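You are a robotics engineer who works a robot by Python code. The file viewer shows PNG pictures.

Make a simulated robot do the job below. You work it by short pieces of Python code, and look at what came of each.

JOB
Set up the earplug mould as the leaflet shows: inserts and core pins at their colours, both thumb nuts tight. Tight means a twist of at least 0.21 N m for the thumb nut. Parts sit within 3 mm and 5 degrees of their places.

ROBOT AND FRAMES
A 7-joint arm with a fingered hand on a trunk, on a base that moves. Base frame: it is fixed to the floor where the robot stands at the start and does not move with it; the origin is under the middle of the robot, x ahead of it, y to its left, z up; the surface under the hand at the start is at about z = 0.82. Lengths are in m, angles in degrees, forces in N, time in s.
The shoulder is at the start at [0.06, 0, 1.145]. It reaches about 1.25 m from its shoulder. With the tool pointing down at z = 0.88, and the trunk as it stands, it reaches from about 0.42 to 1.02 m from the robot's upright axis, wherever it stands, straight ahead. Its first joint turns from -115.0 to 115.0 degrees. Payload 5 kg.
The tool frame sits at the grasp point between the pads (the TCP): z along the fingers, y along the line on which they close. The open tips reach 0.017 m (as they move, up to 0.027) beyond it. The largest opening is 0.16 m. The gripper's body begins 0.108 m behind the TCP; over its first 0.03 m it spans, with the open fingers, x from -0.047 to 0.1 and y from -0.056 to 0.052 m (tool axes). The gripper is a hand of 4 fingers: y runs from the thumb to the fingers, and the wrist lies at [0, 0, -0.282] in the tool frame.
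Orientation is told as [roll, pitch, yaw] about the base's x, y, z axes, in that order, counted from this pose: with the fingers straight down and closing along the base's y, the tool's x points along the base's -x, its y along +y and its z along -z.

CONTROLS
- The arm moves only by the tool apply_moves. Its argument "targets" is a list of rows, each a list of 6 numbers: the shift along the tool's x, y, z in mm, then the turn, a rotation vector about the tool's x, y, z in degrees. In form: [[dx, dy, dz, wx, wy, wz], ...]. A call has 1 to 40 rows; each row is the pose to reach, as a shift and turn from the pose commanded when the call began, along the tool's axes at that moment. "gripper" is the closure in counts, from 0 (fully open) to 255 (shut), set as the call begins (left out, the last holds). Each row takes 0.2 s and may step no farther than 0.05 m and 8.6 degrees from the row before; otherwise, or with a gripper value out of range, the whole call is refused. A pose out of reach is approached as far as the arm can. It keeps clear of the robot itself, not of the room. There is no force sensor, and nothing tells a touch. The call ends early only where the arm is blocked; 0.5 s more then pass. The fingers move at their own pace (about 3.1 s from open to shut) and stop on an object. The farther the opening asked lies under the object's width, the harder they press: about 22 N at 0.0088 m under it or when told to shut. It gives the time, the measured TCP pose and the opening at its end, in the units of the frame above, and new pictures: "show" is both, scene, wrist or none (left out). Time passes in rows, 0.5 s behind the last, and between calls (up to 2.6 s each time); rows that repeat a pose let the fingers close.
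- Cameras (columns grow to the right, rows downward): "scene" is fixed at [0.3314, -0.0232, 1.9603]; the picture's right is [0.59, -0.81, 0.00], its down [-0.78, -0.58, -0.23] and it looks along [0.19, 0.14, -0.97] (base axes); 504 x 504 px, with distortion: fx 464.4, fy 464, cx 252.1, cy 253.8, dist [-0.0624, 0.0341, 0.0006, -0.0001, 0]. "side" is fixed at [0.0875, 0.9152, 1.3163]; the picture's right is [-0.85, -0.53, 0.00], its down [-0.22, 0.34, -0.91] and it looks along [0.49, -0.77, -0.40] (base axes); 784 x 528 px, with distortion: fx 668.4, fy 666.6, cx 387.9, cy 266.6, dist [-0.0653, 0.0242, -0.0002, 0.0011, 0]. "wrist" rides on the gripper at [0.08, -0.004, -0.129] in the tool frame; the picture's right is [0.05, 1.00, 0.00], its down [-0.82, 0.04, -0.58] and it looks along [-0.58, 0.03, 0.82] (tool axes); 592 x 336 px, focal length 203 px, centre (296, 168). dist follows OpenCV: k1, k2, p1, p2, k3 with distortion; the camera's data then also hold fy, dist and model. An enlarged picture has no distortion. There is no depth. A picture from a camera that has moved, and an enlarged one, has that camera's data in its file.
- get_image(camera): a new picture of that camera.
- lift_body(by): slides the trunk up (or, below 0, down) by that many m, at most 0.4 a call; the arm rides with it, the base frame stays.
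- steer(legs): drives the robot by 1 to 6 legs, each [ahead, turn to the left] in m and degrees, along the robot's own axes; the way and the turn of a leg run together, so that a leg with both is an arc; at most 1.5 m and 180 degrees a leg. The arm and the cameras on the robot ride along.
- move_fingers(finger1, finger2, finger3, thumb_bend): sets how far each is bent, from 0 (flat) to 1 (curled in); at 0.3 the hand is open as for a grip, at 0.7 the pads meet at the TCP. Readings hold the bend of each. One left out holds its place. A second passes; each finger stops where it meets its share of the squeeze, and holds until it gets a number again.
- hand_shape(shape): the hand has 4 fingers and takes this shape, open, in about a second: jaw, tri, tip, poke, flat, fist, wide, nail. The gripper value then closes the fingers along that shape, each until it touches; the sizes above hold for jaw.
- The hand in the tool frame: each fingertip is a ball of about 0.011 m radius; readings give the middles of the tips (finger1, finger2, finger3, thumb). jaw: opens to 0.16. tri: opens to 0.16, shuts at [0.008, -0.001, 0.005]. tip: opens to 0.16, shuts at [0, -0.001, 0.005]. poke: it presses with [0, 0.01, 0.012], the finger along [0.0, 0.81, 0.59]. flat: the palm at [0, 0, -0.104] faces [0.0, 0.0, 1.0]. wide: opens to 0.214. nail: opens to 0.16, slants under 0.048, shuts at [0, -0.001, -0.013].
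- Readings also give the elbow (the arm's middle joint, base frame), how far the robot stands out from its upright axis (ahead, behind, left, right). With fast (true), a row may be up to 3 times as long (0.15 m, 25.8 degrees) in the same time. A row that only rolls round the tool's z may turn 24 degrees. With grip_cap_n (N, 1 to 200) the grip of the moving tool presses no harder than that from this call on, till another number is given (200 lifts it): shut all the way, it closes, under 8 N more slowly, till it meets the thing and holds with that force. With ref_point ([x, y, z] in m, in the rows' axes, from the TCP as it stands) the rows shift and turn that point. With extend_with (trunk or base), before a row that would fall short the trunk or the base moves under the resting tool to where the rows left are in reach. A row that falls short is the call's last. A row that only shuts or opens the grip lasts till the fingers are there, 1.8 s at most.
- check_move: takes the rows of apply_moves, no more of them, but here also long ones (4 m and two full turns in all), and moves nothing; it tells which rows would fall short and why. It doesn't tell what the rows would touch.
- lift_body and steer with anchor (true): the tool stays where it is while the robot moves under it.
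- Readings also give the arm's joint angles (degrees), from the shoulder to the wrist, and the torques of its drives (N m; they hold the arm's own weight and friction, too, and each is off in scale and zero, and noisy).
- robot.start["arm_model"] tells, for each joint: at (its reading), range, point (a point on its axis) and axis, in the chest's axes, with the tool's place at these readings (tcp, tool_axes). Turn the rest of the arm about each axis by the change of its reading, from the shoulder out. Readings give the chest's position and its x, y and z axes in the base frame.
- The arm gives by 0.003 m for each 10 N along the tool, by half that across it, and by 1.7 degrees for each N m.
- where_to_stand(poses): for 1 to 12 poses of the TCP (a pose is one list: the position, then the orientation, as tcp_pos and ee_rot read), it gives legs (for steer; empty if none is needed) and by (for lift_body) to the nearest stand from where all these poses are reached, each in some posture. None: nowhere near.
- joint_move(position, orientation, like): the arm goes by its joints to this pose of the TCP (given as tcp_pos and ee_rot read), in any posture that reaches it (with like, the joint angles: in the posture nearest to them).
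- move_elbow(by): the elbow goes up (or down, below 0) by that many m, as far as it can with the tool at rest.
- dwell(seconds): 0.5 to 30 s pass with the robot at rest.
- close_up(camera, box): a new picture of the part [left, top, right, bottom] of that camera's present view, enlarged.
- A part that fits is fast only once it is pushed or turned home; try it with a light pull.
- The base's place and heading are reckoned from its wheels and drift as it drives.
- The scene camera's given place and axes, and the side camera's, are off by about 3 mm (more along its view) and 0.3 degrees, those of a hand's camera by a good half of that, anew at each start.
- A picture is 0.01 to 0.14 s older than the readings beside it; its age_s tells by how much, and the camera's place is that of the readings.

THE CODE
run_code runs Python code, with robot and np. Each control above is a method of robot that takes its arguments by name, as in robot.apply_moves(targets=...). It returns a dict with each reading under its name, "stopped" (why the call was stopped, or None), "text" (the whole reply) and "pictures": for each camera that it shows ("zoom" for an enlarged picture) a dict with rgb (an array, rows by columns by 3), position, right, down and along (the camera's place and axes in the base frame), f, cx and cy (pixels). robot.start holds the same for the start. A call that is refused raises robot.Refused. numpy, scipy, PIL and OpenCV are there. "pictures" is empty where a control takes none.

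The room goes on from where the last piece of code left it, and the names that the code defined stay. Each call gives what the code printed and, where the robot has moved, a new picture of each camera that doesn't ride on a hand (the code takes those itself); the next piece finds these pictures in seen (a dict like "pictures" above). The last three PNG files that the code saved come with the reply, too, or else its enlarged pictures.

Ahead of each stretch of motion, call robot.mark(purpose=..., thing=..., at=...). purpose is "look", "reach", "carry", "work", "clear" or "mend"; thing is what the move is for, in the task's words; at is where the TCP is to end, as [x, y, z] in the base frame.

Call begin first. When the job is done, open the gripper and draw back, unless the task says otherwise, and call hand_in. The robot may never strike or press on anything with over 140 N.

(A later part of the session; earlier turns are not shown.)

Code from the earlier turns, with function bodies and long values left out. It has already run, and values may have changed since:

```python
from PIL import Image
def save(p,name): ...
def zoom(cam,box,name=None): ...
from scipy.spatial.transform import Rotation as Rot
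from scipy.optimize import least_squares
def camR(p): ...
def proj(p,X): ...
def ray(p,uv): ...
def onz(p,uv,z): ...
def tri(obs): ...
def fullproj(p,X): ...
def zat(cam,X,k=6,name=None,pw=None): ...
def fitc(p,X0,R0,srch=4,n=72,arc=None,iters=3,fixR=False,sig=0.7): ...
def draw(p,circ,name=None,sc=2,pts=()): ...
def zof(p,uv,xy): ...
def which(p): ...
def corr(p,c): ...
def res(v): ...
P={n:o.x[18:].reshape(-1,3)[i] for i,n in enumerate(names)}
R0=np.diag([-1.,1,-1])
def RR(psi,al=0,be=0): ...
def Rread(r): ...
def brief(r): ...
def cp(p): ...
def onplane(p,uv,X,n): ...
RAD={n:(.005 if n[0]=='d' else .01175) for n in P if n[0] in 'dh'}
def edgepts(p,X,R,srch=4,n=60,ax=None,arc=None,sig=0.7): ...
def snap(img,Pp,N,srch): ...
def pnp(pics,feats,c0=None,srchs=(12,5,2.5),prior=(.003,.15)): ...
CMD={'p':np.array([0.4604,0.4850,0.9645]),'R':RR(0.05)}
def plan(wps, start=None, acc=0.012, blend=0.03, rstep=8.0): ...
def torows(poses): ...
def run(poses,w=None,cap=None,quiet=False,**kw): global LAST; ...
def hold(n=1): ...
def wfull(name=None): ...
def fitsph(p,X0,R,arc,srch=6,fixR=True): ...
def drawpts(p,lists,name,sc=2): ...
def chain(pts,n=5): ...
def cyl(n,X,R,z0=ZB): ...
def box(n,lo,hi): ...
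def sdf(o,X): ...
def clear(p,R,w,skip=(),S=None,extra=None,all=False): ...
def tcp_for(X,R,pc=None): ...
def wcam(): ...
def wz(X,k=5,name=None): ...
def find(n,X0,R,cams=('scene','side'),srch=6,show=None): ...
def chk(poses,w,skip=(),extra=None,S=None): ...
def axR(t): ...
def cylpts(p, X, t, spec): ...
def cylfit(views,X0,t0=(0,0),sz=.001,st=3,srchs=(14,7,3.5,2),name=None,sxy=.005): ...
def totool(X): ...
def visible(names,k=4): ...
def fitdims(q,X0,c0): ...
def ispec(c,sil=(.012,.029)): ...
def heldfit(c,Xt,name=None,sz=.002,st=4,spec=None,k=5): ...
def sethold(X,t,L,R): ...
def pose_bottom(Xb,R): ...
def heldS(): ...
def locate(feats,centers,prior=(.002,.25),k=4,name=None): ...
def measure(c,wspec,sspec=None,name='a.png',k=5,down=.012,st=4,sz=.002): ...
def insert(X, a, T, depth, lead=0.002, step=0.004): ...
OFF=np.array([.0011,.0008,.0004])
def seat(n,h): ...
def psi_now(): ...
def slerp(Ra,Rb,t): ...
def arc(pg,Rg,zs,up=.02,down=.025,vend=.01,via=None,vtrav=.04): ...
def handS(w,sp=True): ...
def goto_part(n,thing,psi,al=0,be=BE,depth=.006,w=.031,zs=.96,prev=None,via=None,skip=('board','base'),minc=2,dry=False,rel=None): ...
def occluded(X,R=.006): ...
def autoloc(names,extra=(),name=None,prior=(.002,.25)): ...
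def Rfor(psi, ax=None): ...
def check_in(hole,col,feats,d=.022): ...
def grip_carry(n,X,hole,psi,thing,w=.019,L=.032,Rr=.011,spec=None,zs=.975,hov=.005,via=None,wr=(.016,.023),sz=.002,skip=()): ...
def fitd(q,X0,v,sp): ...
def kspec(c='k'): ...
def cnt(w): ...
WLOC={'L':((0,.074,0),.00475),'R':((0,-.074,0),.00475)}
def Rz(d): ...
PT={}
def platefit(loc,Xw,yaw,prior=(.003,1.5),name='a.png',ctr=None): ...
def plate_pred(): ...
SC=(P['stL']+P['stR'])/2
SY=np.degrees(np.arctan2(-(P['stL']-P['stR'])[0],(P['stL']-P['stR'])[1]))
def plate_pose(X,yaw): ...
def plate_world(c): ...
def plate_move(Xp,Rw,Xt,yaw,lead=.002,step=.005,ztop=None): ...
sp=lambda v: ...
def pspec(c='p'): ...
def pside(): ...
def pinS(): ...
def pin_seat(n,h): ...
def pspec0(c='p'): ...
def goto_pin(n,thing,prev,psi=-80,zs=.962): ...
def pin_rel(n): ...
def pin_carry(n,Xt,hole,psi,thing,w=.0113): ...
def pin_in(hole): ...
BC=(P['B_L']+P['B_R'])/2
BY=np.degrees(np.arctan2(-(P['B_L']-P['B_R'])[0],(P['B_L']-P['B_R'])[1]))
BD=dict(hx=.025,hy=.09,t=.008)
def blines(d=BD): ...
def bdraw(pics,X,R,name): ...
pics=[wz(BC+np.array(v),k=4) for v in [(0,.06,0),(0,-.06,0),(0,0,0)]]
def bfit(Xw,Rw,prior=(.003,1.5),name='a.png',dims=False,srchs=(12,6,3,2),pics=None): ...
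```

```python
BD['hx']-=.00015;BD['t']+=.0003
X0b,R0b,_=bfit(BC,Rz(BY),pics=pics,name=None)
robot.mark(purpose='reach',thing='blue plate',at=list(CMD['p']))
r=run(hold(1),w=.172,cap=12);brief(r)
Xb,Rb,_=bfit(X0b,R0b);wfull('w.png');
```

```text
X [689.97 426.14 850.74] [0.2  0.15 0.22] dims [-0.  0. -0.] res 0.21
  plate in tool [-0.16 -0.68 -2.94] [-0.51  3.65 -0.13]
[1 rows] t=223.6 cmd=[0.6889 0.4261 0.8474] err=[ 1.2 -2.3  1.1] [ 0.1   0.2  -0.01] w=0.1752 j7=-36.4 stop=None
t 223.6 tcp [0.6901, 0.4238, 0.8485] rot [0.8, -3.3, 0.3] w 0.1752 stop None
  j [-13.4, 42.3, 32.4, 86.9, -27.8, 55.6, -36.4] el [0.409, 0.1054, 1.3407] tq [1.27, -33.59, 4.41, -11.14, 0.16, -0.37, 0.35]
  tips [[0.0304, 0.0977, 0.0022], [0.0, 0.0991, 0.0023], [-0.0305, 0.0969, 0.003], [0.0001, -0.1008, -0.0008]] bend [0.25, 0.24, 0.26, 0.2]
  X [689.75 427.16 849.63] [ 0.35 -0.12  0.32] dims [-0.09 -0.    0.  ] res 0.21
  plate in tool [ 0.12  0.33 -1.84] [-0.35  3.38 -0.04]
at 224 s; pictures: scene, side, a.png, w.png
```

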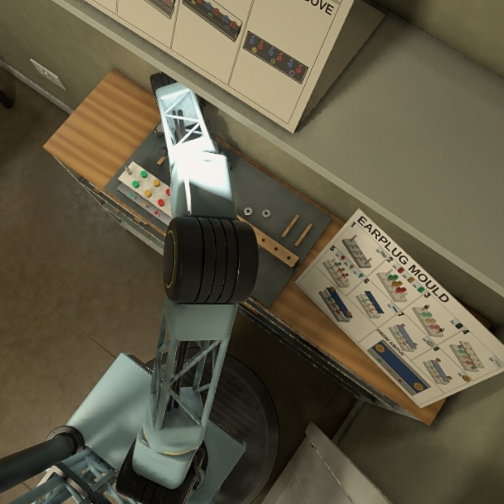

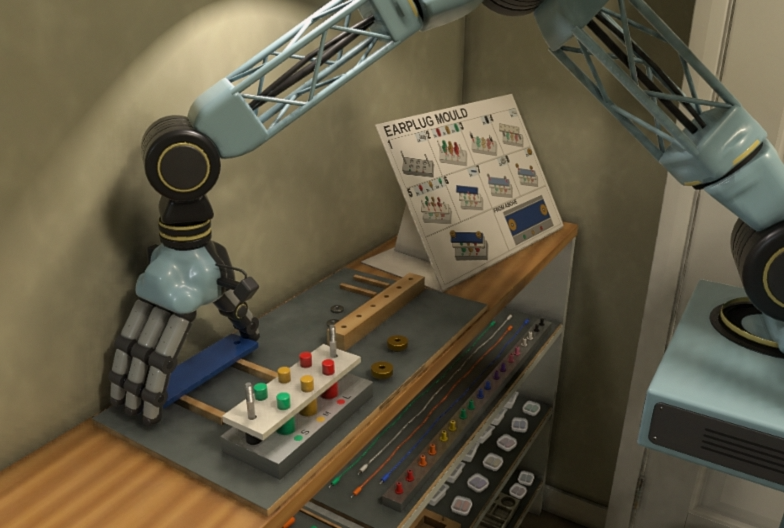

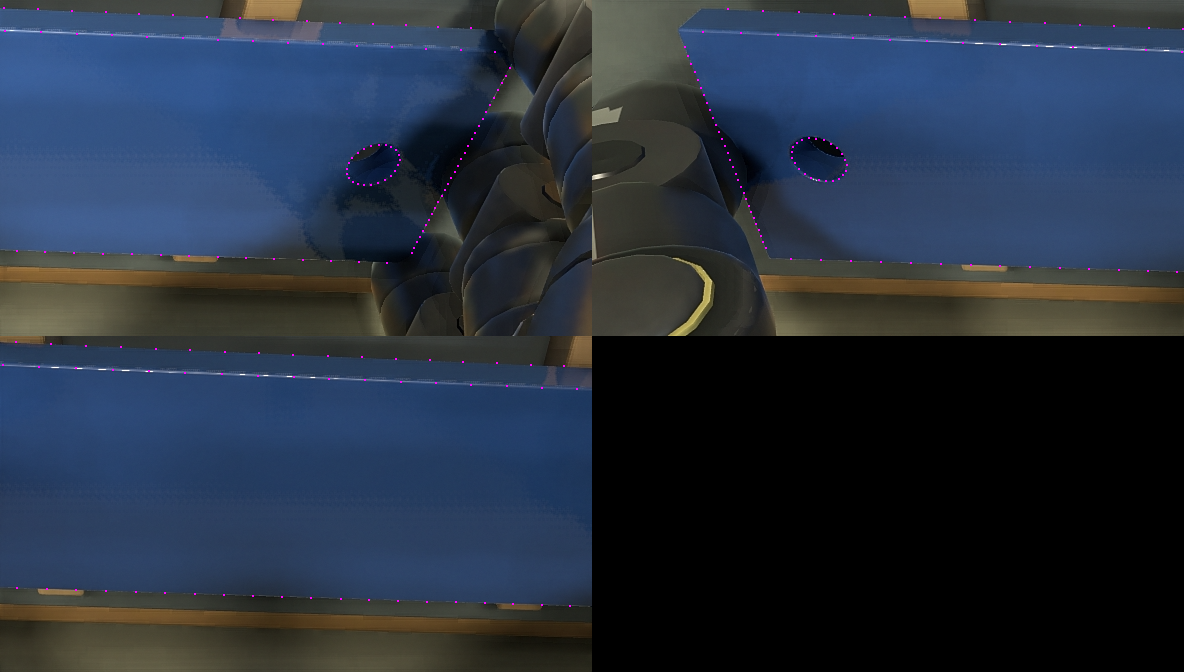

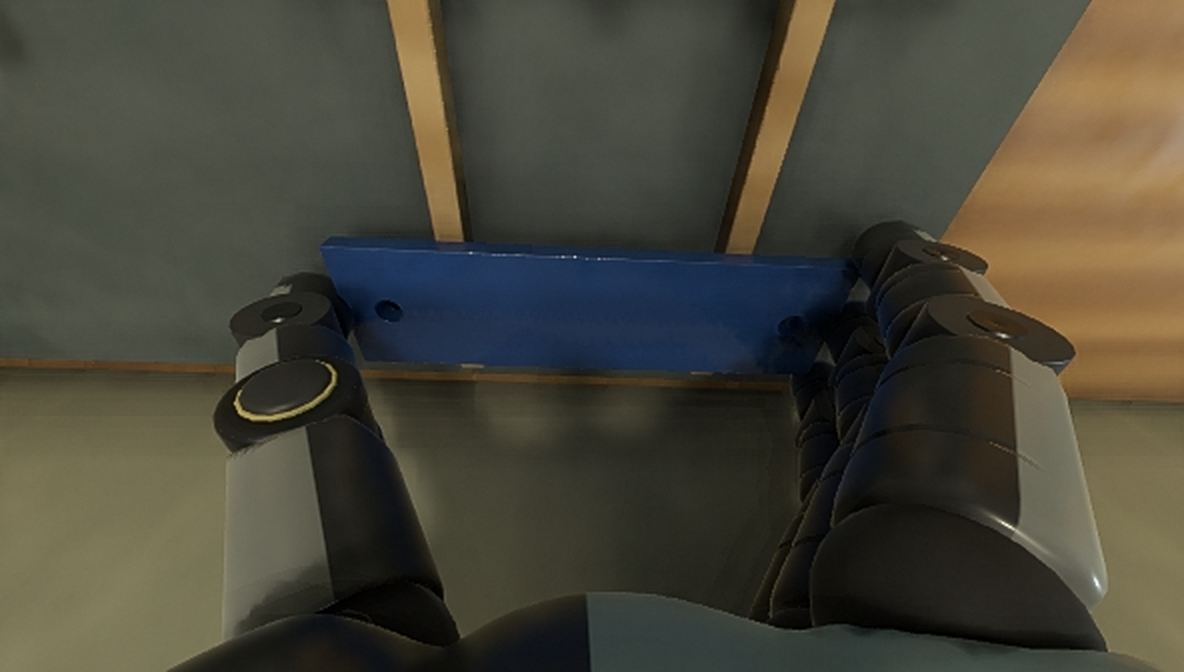

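```python
pg=CMD['p']+[0,0,.018]
robot.mark(purpose='carry',thing='blue plate',at=[.523,.425,.902])
r=run(plan([(pg,CMD['R'],.006)],acc=.003));brief(r)
def bpred(): return CMD['p']+OFF+CMD['R']@PT['p'],CMD['R']@PT['R']
Xb,Rb,_=bfit(*bpred());wfull('w.png');zat('side',Xb,4,'s.png');
```

```text
[6 rows] t=225.1 cmd=[0.6889 0.4261 0.8654] err=[ 1.6 -0.4  0.1] [ 0.1   0.2  -0.01] w=0.1763 j7=-37.0 stop=None
t 225.1 tcp [0.6905, 0.4257, 0.8655] rot [0.8, -3.3, 0.3] w 0.1763 stop None
  j [-13.2, 41.3, 32.8, 86.4, -27.1, 57.0, -37.0] el [0.4014, 0.1039, 1.3464] tq [1.77, -35.58, 4.58, -12.7, 0.15, 0.1, 0.44]
  tips [[0.0304, 0.0977, 0.0022], [0.0007, 0.0991, 0.001], [-0.0305, 0.0969, 0.003], [0.0001, -0.1008, -0.0008]] bend [0.25, 0.24, 0.26, 0.18]
  X [689.8  427.33 867.13] [0.37 0.14 0.32] dims [-0.04 -0.    0.  ] res 0.2
  plate in tool [ 0.11  0.49 -1.33] [-0.33  3.64 -0.04]
at 225 s; pictures: scene, side, a.png, w.png, s.png
```

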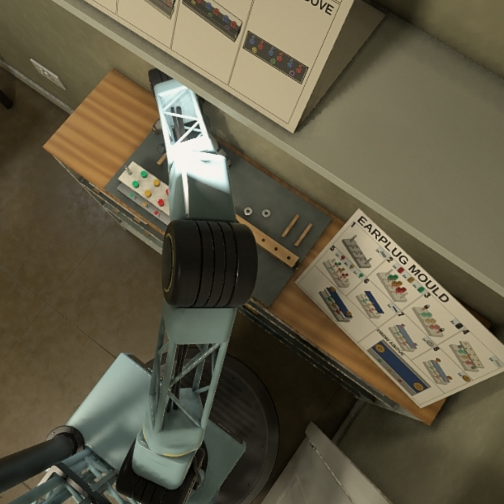

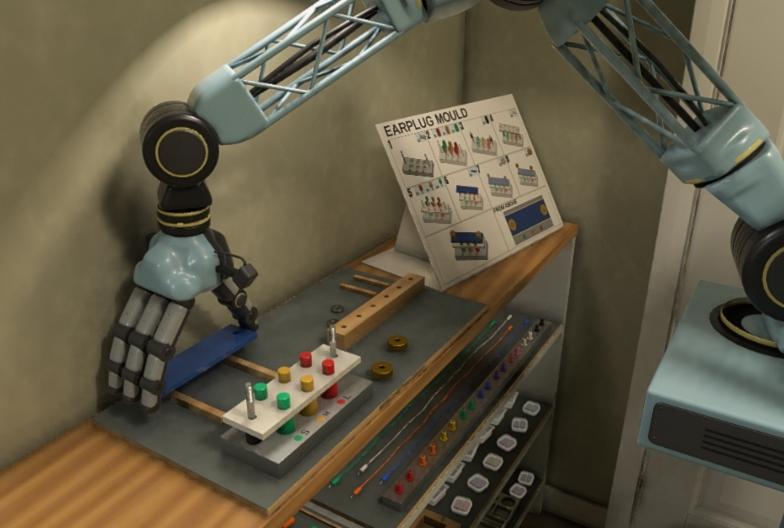

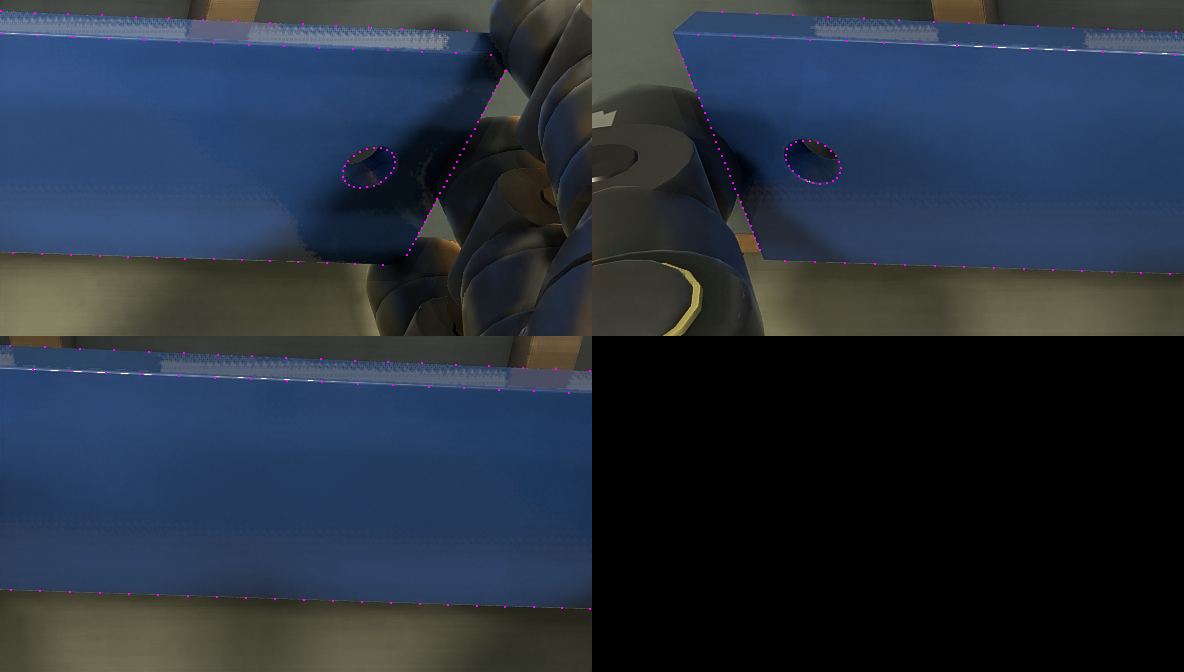

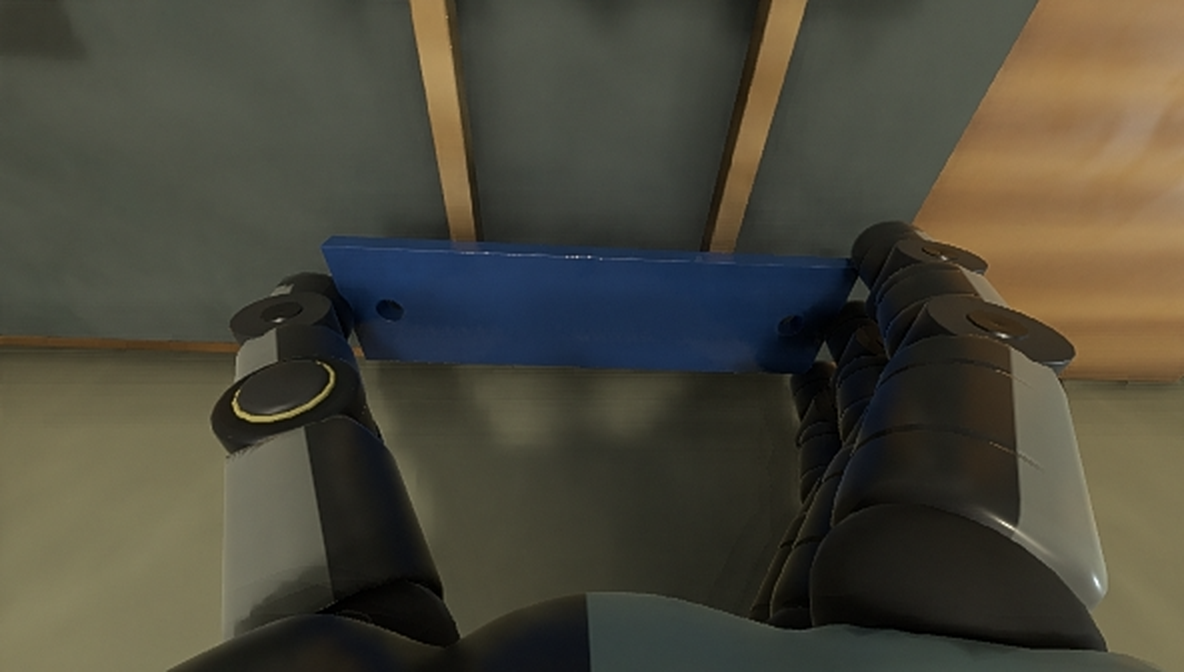

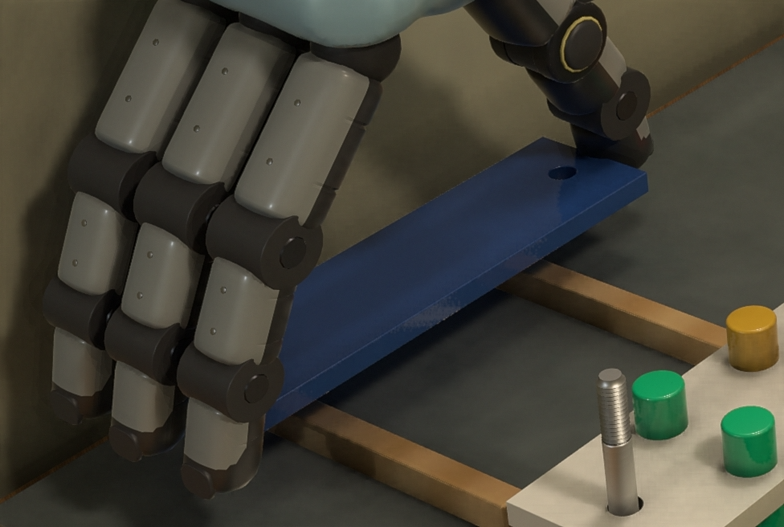

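```python
def bpose(X,yaw):
    R=Rz(yaw)@PT['R'].T;return np.array(X)-R@PT['p']-OFF,R
pg,Rg=bpose(SC+[0,0,.012],SY);p0=CMD['p'];R_=CMD['R']
zs=pg[2]+.014
ps=plan([(np.r_[p0[0]-.02,p0[1],zs],slerp(R_,Rg,.3),.022,.05),(np.r_[pg[:2],zs],Rg,.025,.01),(pg,Rg,.006)],acc=.005)
print(np.array([p for p,_ in ps]).round(4))
robot.mark(purpose='carry',thing='blue plate',at=list(pg))
r=run(ps);brief(r)
Xb,Rb,_=bfit(*bpred());wfull('w.png');zat('side',Xb,4,'s.png');
```

```text
[[0.6884 0.4261 0.8676]
 [0.6868 0.4261 0.8744]
 [0.6841 0.4261 0.8855]
 [0.6805 0.4261 0.9012]
 [0.6746 0.426  0.9206]
 [0.6621 0.4259 0.9374]
 [0.643  0.4256 0.9473]
 [0.6194 0.4252 0.9504]
 [0.5954 0.4248 0.9504]
 [0.5728 0.4244 0.9504]
 [0.5547 0.4241 0.9504]
 [0.5412 0.4239 0.9504]
 [0.5323 0.4238 0.9503]
 [0.5266 0.4237 0.949 ]
 [0.5238 0.4236 0.9443]
 [0.5237 0.4236 0.9387]
 [0.5237 0.4236 0.9364]]
[17 rows] t=228.9 cmd=[0.5237 0.4236 0.9364] err=[ 1.1 -0.1 -0.2] [-0.02 -0.16  0.09] w=0.1765 j7=-29.4 stop=None
t 228.9 tcp [0.5248, 0.4235, 0.9362] rot [0.3, -3.8, 0.4] w 0.1765 stop None
  j [-13.4, 24.2, 38.0, 105.3, -21.4, 54.3, -29.4] el [0.2811, 0.0805, 1.4323] tq [1.74, -26.77, 2.5, -13.67, -0.11, -0.03, 0.43]
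  tips [[0.0304, 0.0977, 0.0022], [0.0007, 0.0991, 0.001], [-0.0305, 0.0969, 0.003], [0.0001, -0.1008, -0.0008]] bend [0.25, 0.24, 0.26, 0.19]
  X [524.55 424.73 937.97] [0.09 0.65 0.29] dims [-0.17  0.   -0.  ] res 0.16
  plate in tool [ 0.19  0.31 -1.22] [-0.23  4.29 -0.04]
at 229 s; pictures: scene, side, a.png, w.png, s.png
```

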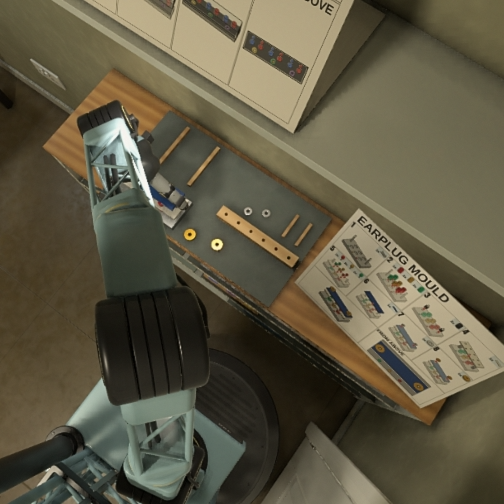

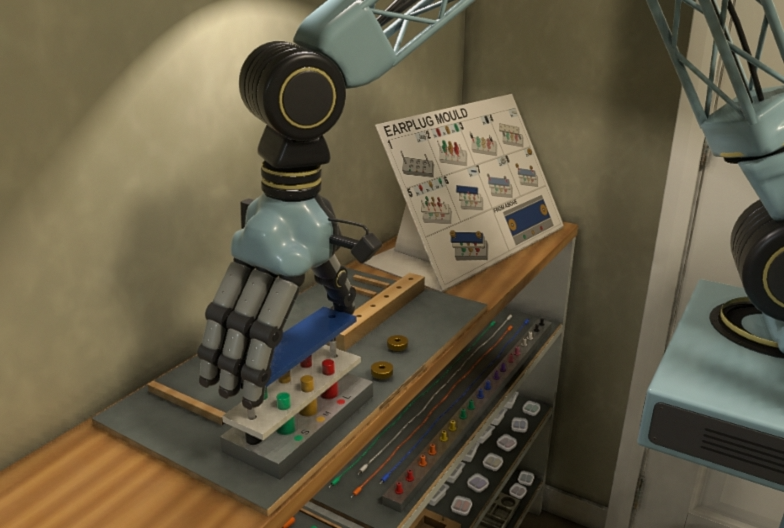

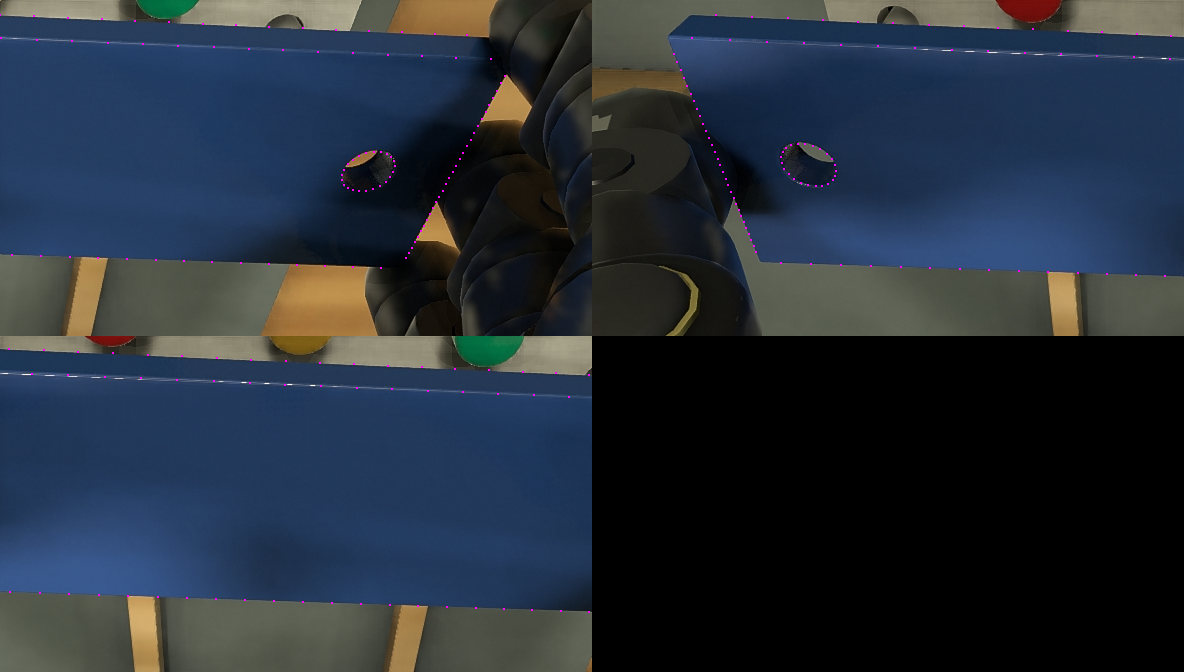

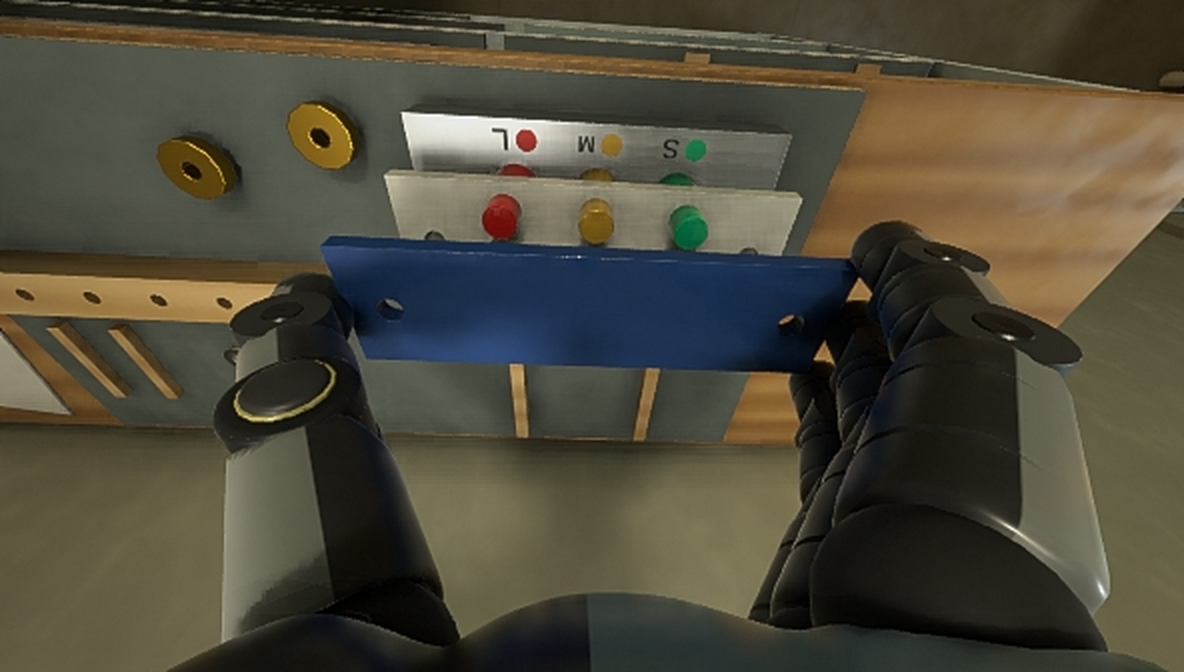

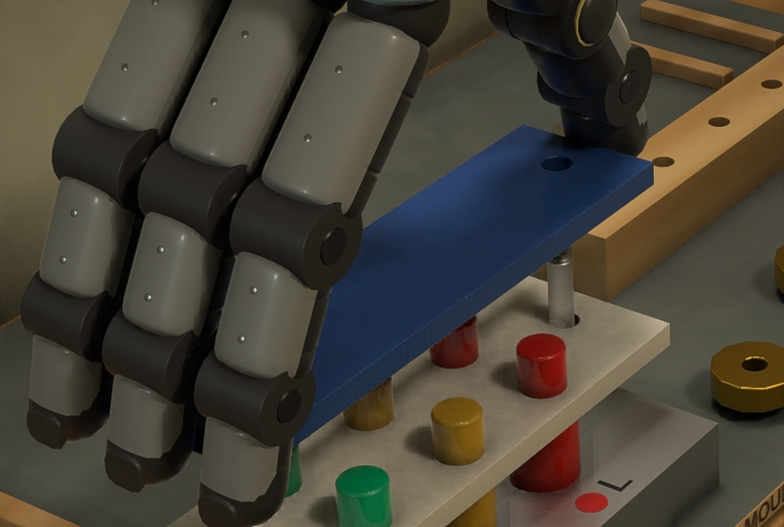

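```python
print([k for k in P])
c=locate(['dG','dY','dR','n1','n2'],[P['dY'],(P['n1']+P['n2'])/2,P['dG'],P['dR']],name='a.png')
Xp,Rw=plate_world(c)
# side camera cross check: hole R
ob,ims=find('holeR',Xp+Rw@[0,-.074,0],.00475,cams=('side',))
ims[0].save('s.png');print(P['stR'])
```

```text
['dG', 'dY', 'dR', 'hG0', 'hY0', 'hR0', 'hG1', 'hY1', 'hR1', 'stL', 'stR', 'gA', 'gB', 'rA', 'rB', 'yA', 'yB', 'kA', 'kB', 'w1', 'w2', 'n1', 'n2', 'pY1', 'pR1', 'pG1', 'pY2', 'pR2', 'pG2', 'W_L', 'W_R', 'W_G0', 'W_R0', 'W_G1', 'W_Y1', 'W_R1', 'B_L', 'B_R', 'mG0', 'mG1', 'mY0', 'mY1', 'mR0', 'mR1']
  pnp [-2.   -0.7  -0.61] [-0.14 -0.7   0.2 ] res 0.2 n 9
  plate [524.   424.04 938.44] [-0.05 -0.05  0.48]
   hole-stud stL [-0.88 -0.86 12.32]
   hole-stud stR [-0.38 -0.89 12.41]
  holeR side [525.3509 349.9596 938.5133] 4.73 0.28
[0.525  0.3509 0.9261]
at 229 s; pictures: a.png, s.png
```

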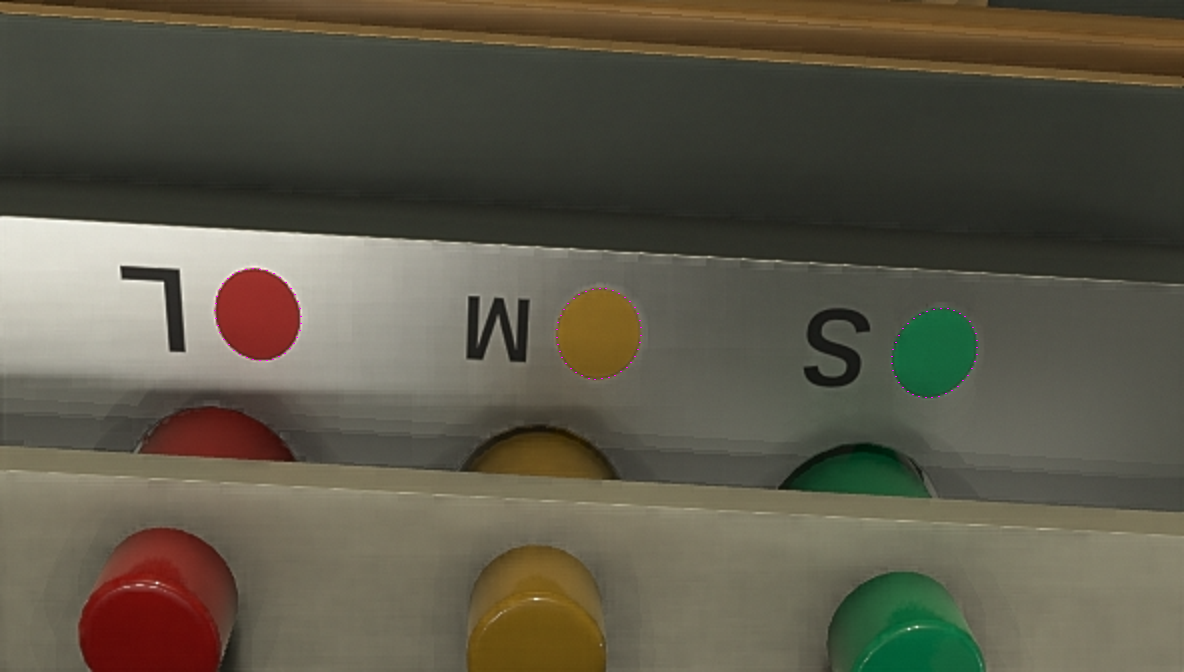

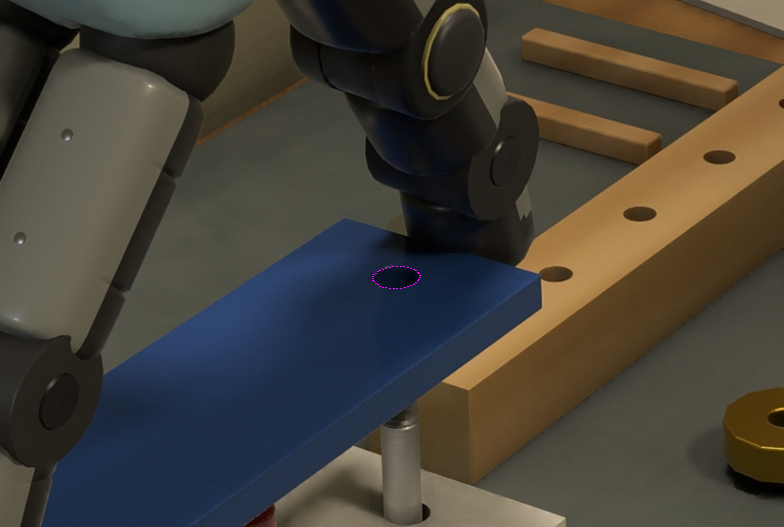

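```python
for k in ['pG1','pG2','pY1','pY2','pR1','pR2']:print(k,P[k],RAD[k])
near=[k for k in ['pG1','pG2','pY1','pY2','pR1','pR2'] if P[k][0]<.52]
c=locate(['dG','dY','dR','n1','n2']+[(P[k],.0073) for k in near],[P[near[1]],(P['n1']+P['n2'])/2,P['dG'],P['dR']],name='a.png')
Xp,Rw=plate_world(c)
p=cp(zat('side',P['stR']-[0,0,.01]));draw(p,[(P['stR']-[0,0,d],.004) for d in (0,.01,.02,.03,.0426)]+[(Xp+Rw@[0,-.074,0],.00475)],'s.png');
```

```text
pG1 [0.5074 0.4643 0.8975] 0.0073
pG2 [0.5404 0.4645 0.8975] 0.0073
pY1 [0.5406 0.4245 0.8975] 0.0073
pY2 [0.5076 0.4243 0.8975] 0.0073
pR1 [0.5408 0.3845 0.8975] 0.0073
pR2 [0.5078 0.3843 0.8975] 0.0073
  pnp [ 1.3  -0.06 -0.02] [-0.31  0.2   0.22] res 0.25 n 16
  plate [525.41 424.35 937.61] [-0.22  0.85  0.51]
   hole-stud stL [ 0.49 -0.55 11.27]
   hole-stud stR [ 1.07 -0.57 11.79]
at 229 s; pictures: a.png, s.png
```

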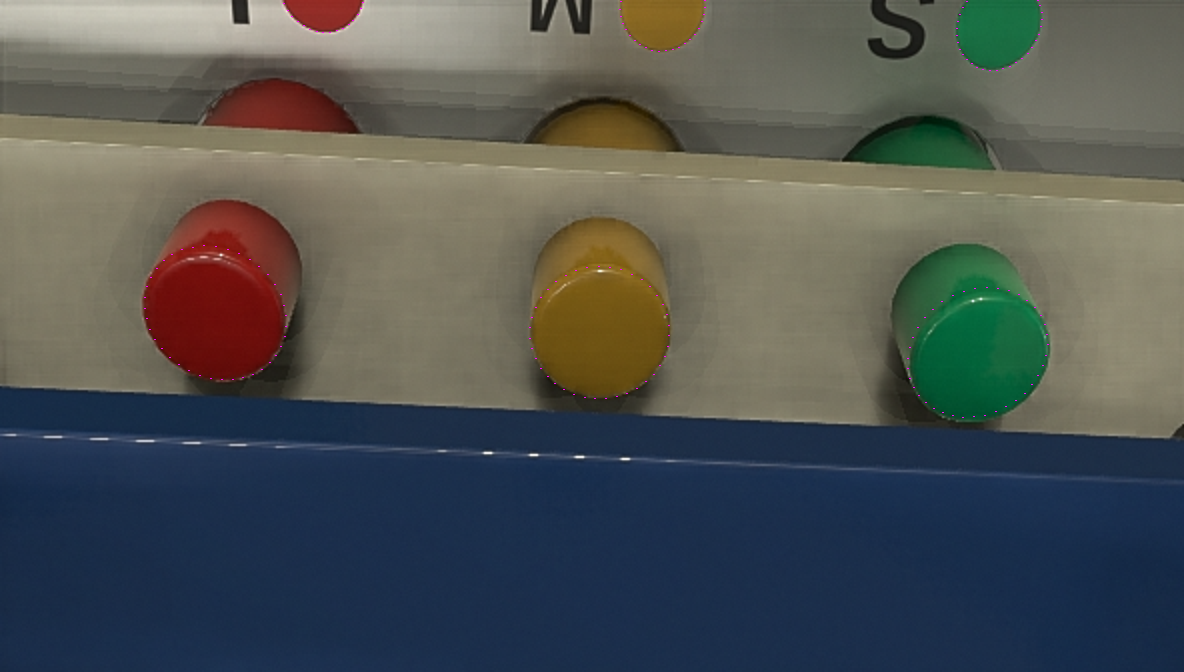

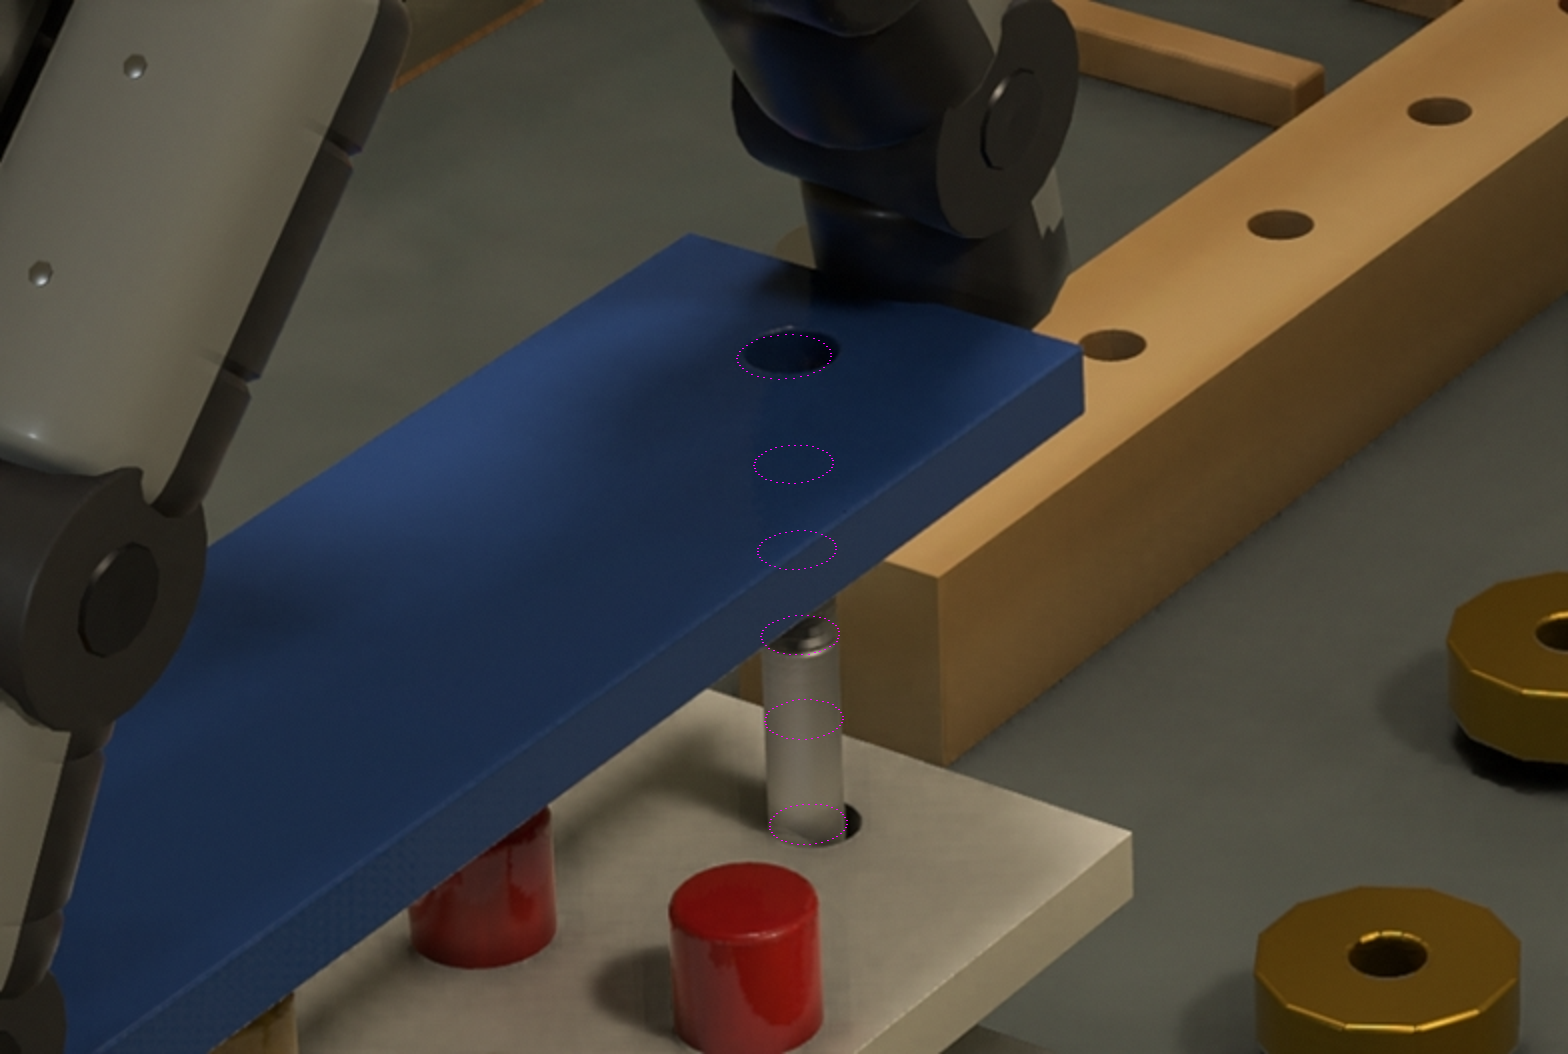

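```python
Xp=np.array([.5247,.4242,.9380]);Rw=Rot.from_euler('xyz',[-.13,.1,.49],degrees=True).as_matrix()
ps=plate_move(Xp,Rw,np.r_[SC[:2],.922],SY,ztop=.936)
robot.mark(purpose='carry',thing='blue plate',at=list(ps[-1][0]-[0,0,.0165]))
r=run(ps);brief(r)
Xb,Rb,_=bfit(*bpred());zat('side',P['stR']-[0,0,.005],5,'s.png');
```

```text
[5 rows] t=230.0 cmd=[0.5237 0.4243 0.9204] err=[ 1.8 -0.1 -0.5] [-0.16 -0.06 -0.3 ] w=0.1765 j7=-28.1 stop=None
t 230.0 tcp [0.5255, 0.4242, 0.9199] rot [0.3, -3.8, -0.2] w 0.1765 stop None
  j [-14.1, 25.3, 37.3, 105.9, -22.3, 52.9, -28.1] el [0.2884, 0.0849, 1.4276] tq [0.91, -27.23, 2.51, -12.02, -0.2, -0.14, 0.38]
  tips [[0.0304, 0.0977, 0.0022], [0.0007, 0.0991, 0.001], [-0.0305, 0.0969, 0.003], [0.0001, -0.1008, -0.0008]] bend [0.25, 0.24, 0.26, 0.19]
  X [524.65 425.45 921.84] [0.25 1.14 0.12] dims [-0.  0. -0.] res 0.21
  plate in tool [ 0.04  0.31 -1.08] [-0.21  4.88 -0.01]
at 230 s; pictures: scene, side, a.png, s.png
```

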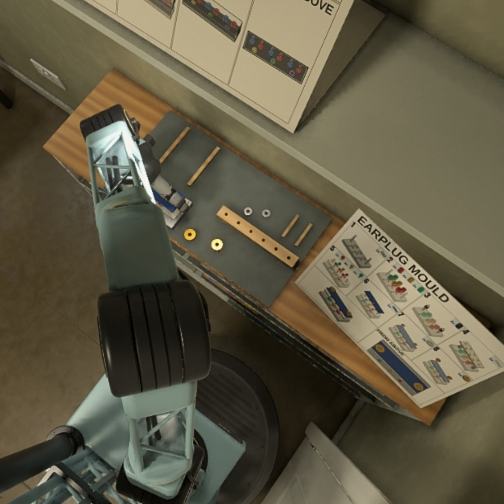

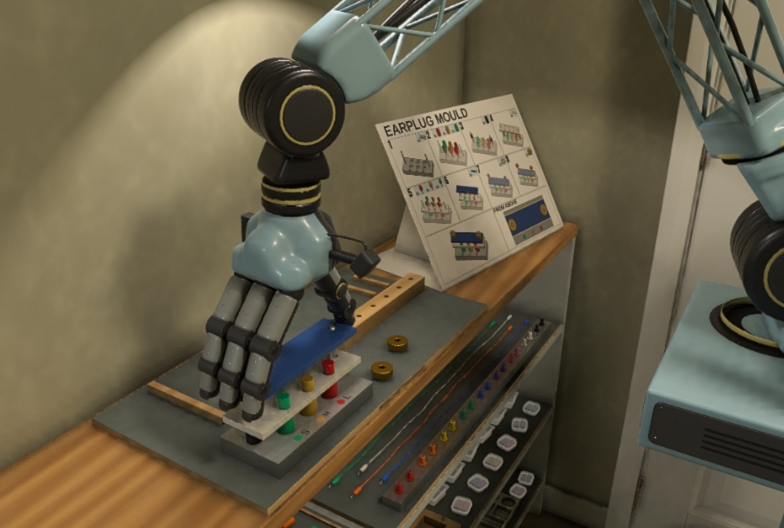

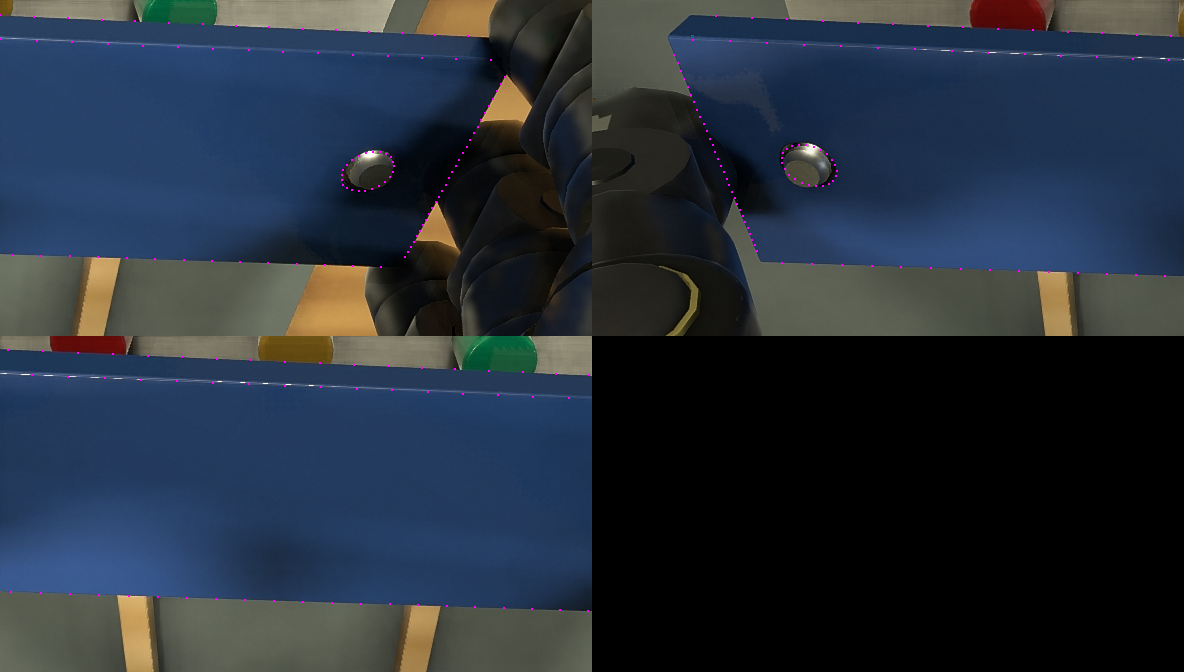

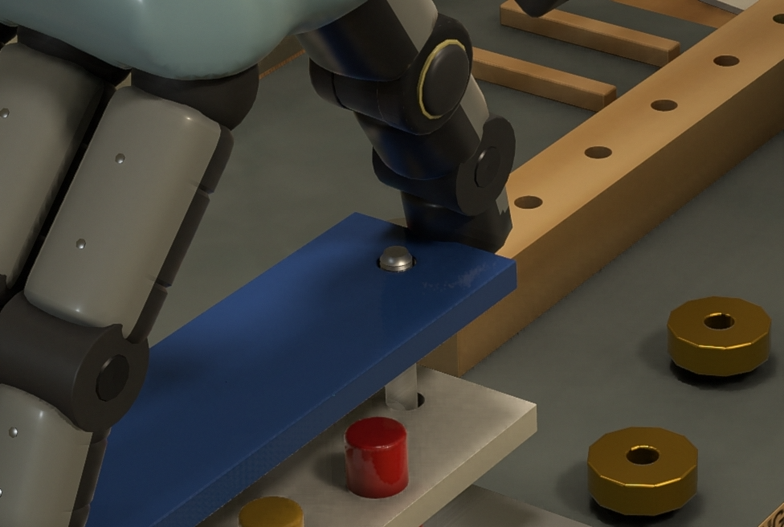

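```python
r=run(plan([(CMD['p']-[0,0,.0163],CMD['R'],.005)],acc=.003));brief(r)
Xb,Rb,_=bfit(*bpred());p=cp(zat('side',P['stR']-[0,0,.015],5));draw(p,[(np.r_[P['stR'][:2],.9055],.00475)],'s.png');wfull('w.png');
```

```text
[5 rows] t=231.5 cmd=[0.5237 0.4243 0.9041] err=[ 0.5  1.1 -0.3] [ 0.14 -0.06 -0.08] w=0.1761 j7=-27.5 stop=None
t 231.5 tcp [0.5242, 0.4254, 0.9038] rot [0.6, -3.8, 0.0] w 0.1761 stop None
  j [-14.4, 26.1, 36.7, 107.0, -23.0, 50.8, -27.5] el [0.2979, 0.088, 1.4272] tq [1.73, -26.78, 3.61, -12.41, -0.04, -0.29, 0.28]
  tips [[0.0302, 0.0966, 0.0018], [0.0007, 0.0991, 0.001], [-0.0304, 0.0975, 0.0031], [-0.0001, -0.102, -0.0005]] bend [0.25, 0.24, 0.26, 0.17]
  X [524.93 425.09 906.25] [ 0.63  2.64 -0.01] dims [-0.  0. -0.] res 0.21
  plate in tool [-0.28 -0.04 -1.78] [ 0.17  6.37 -0.15]
at 231 s; pictures: scene, side, a.png, s.png, w.png
```

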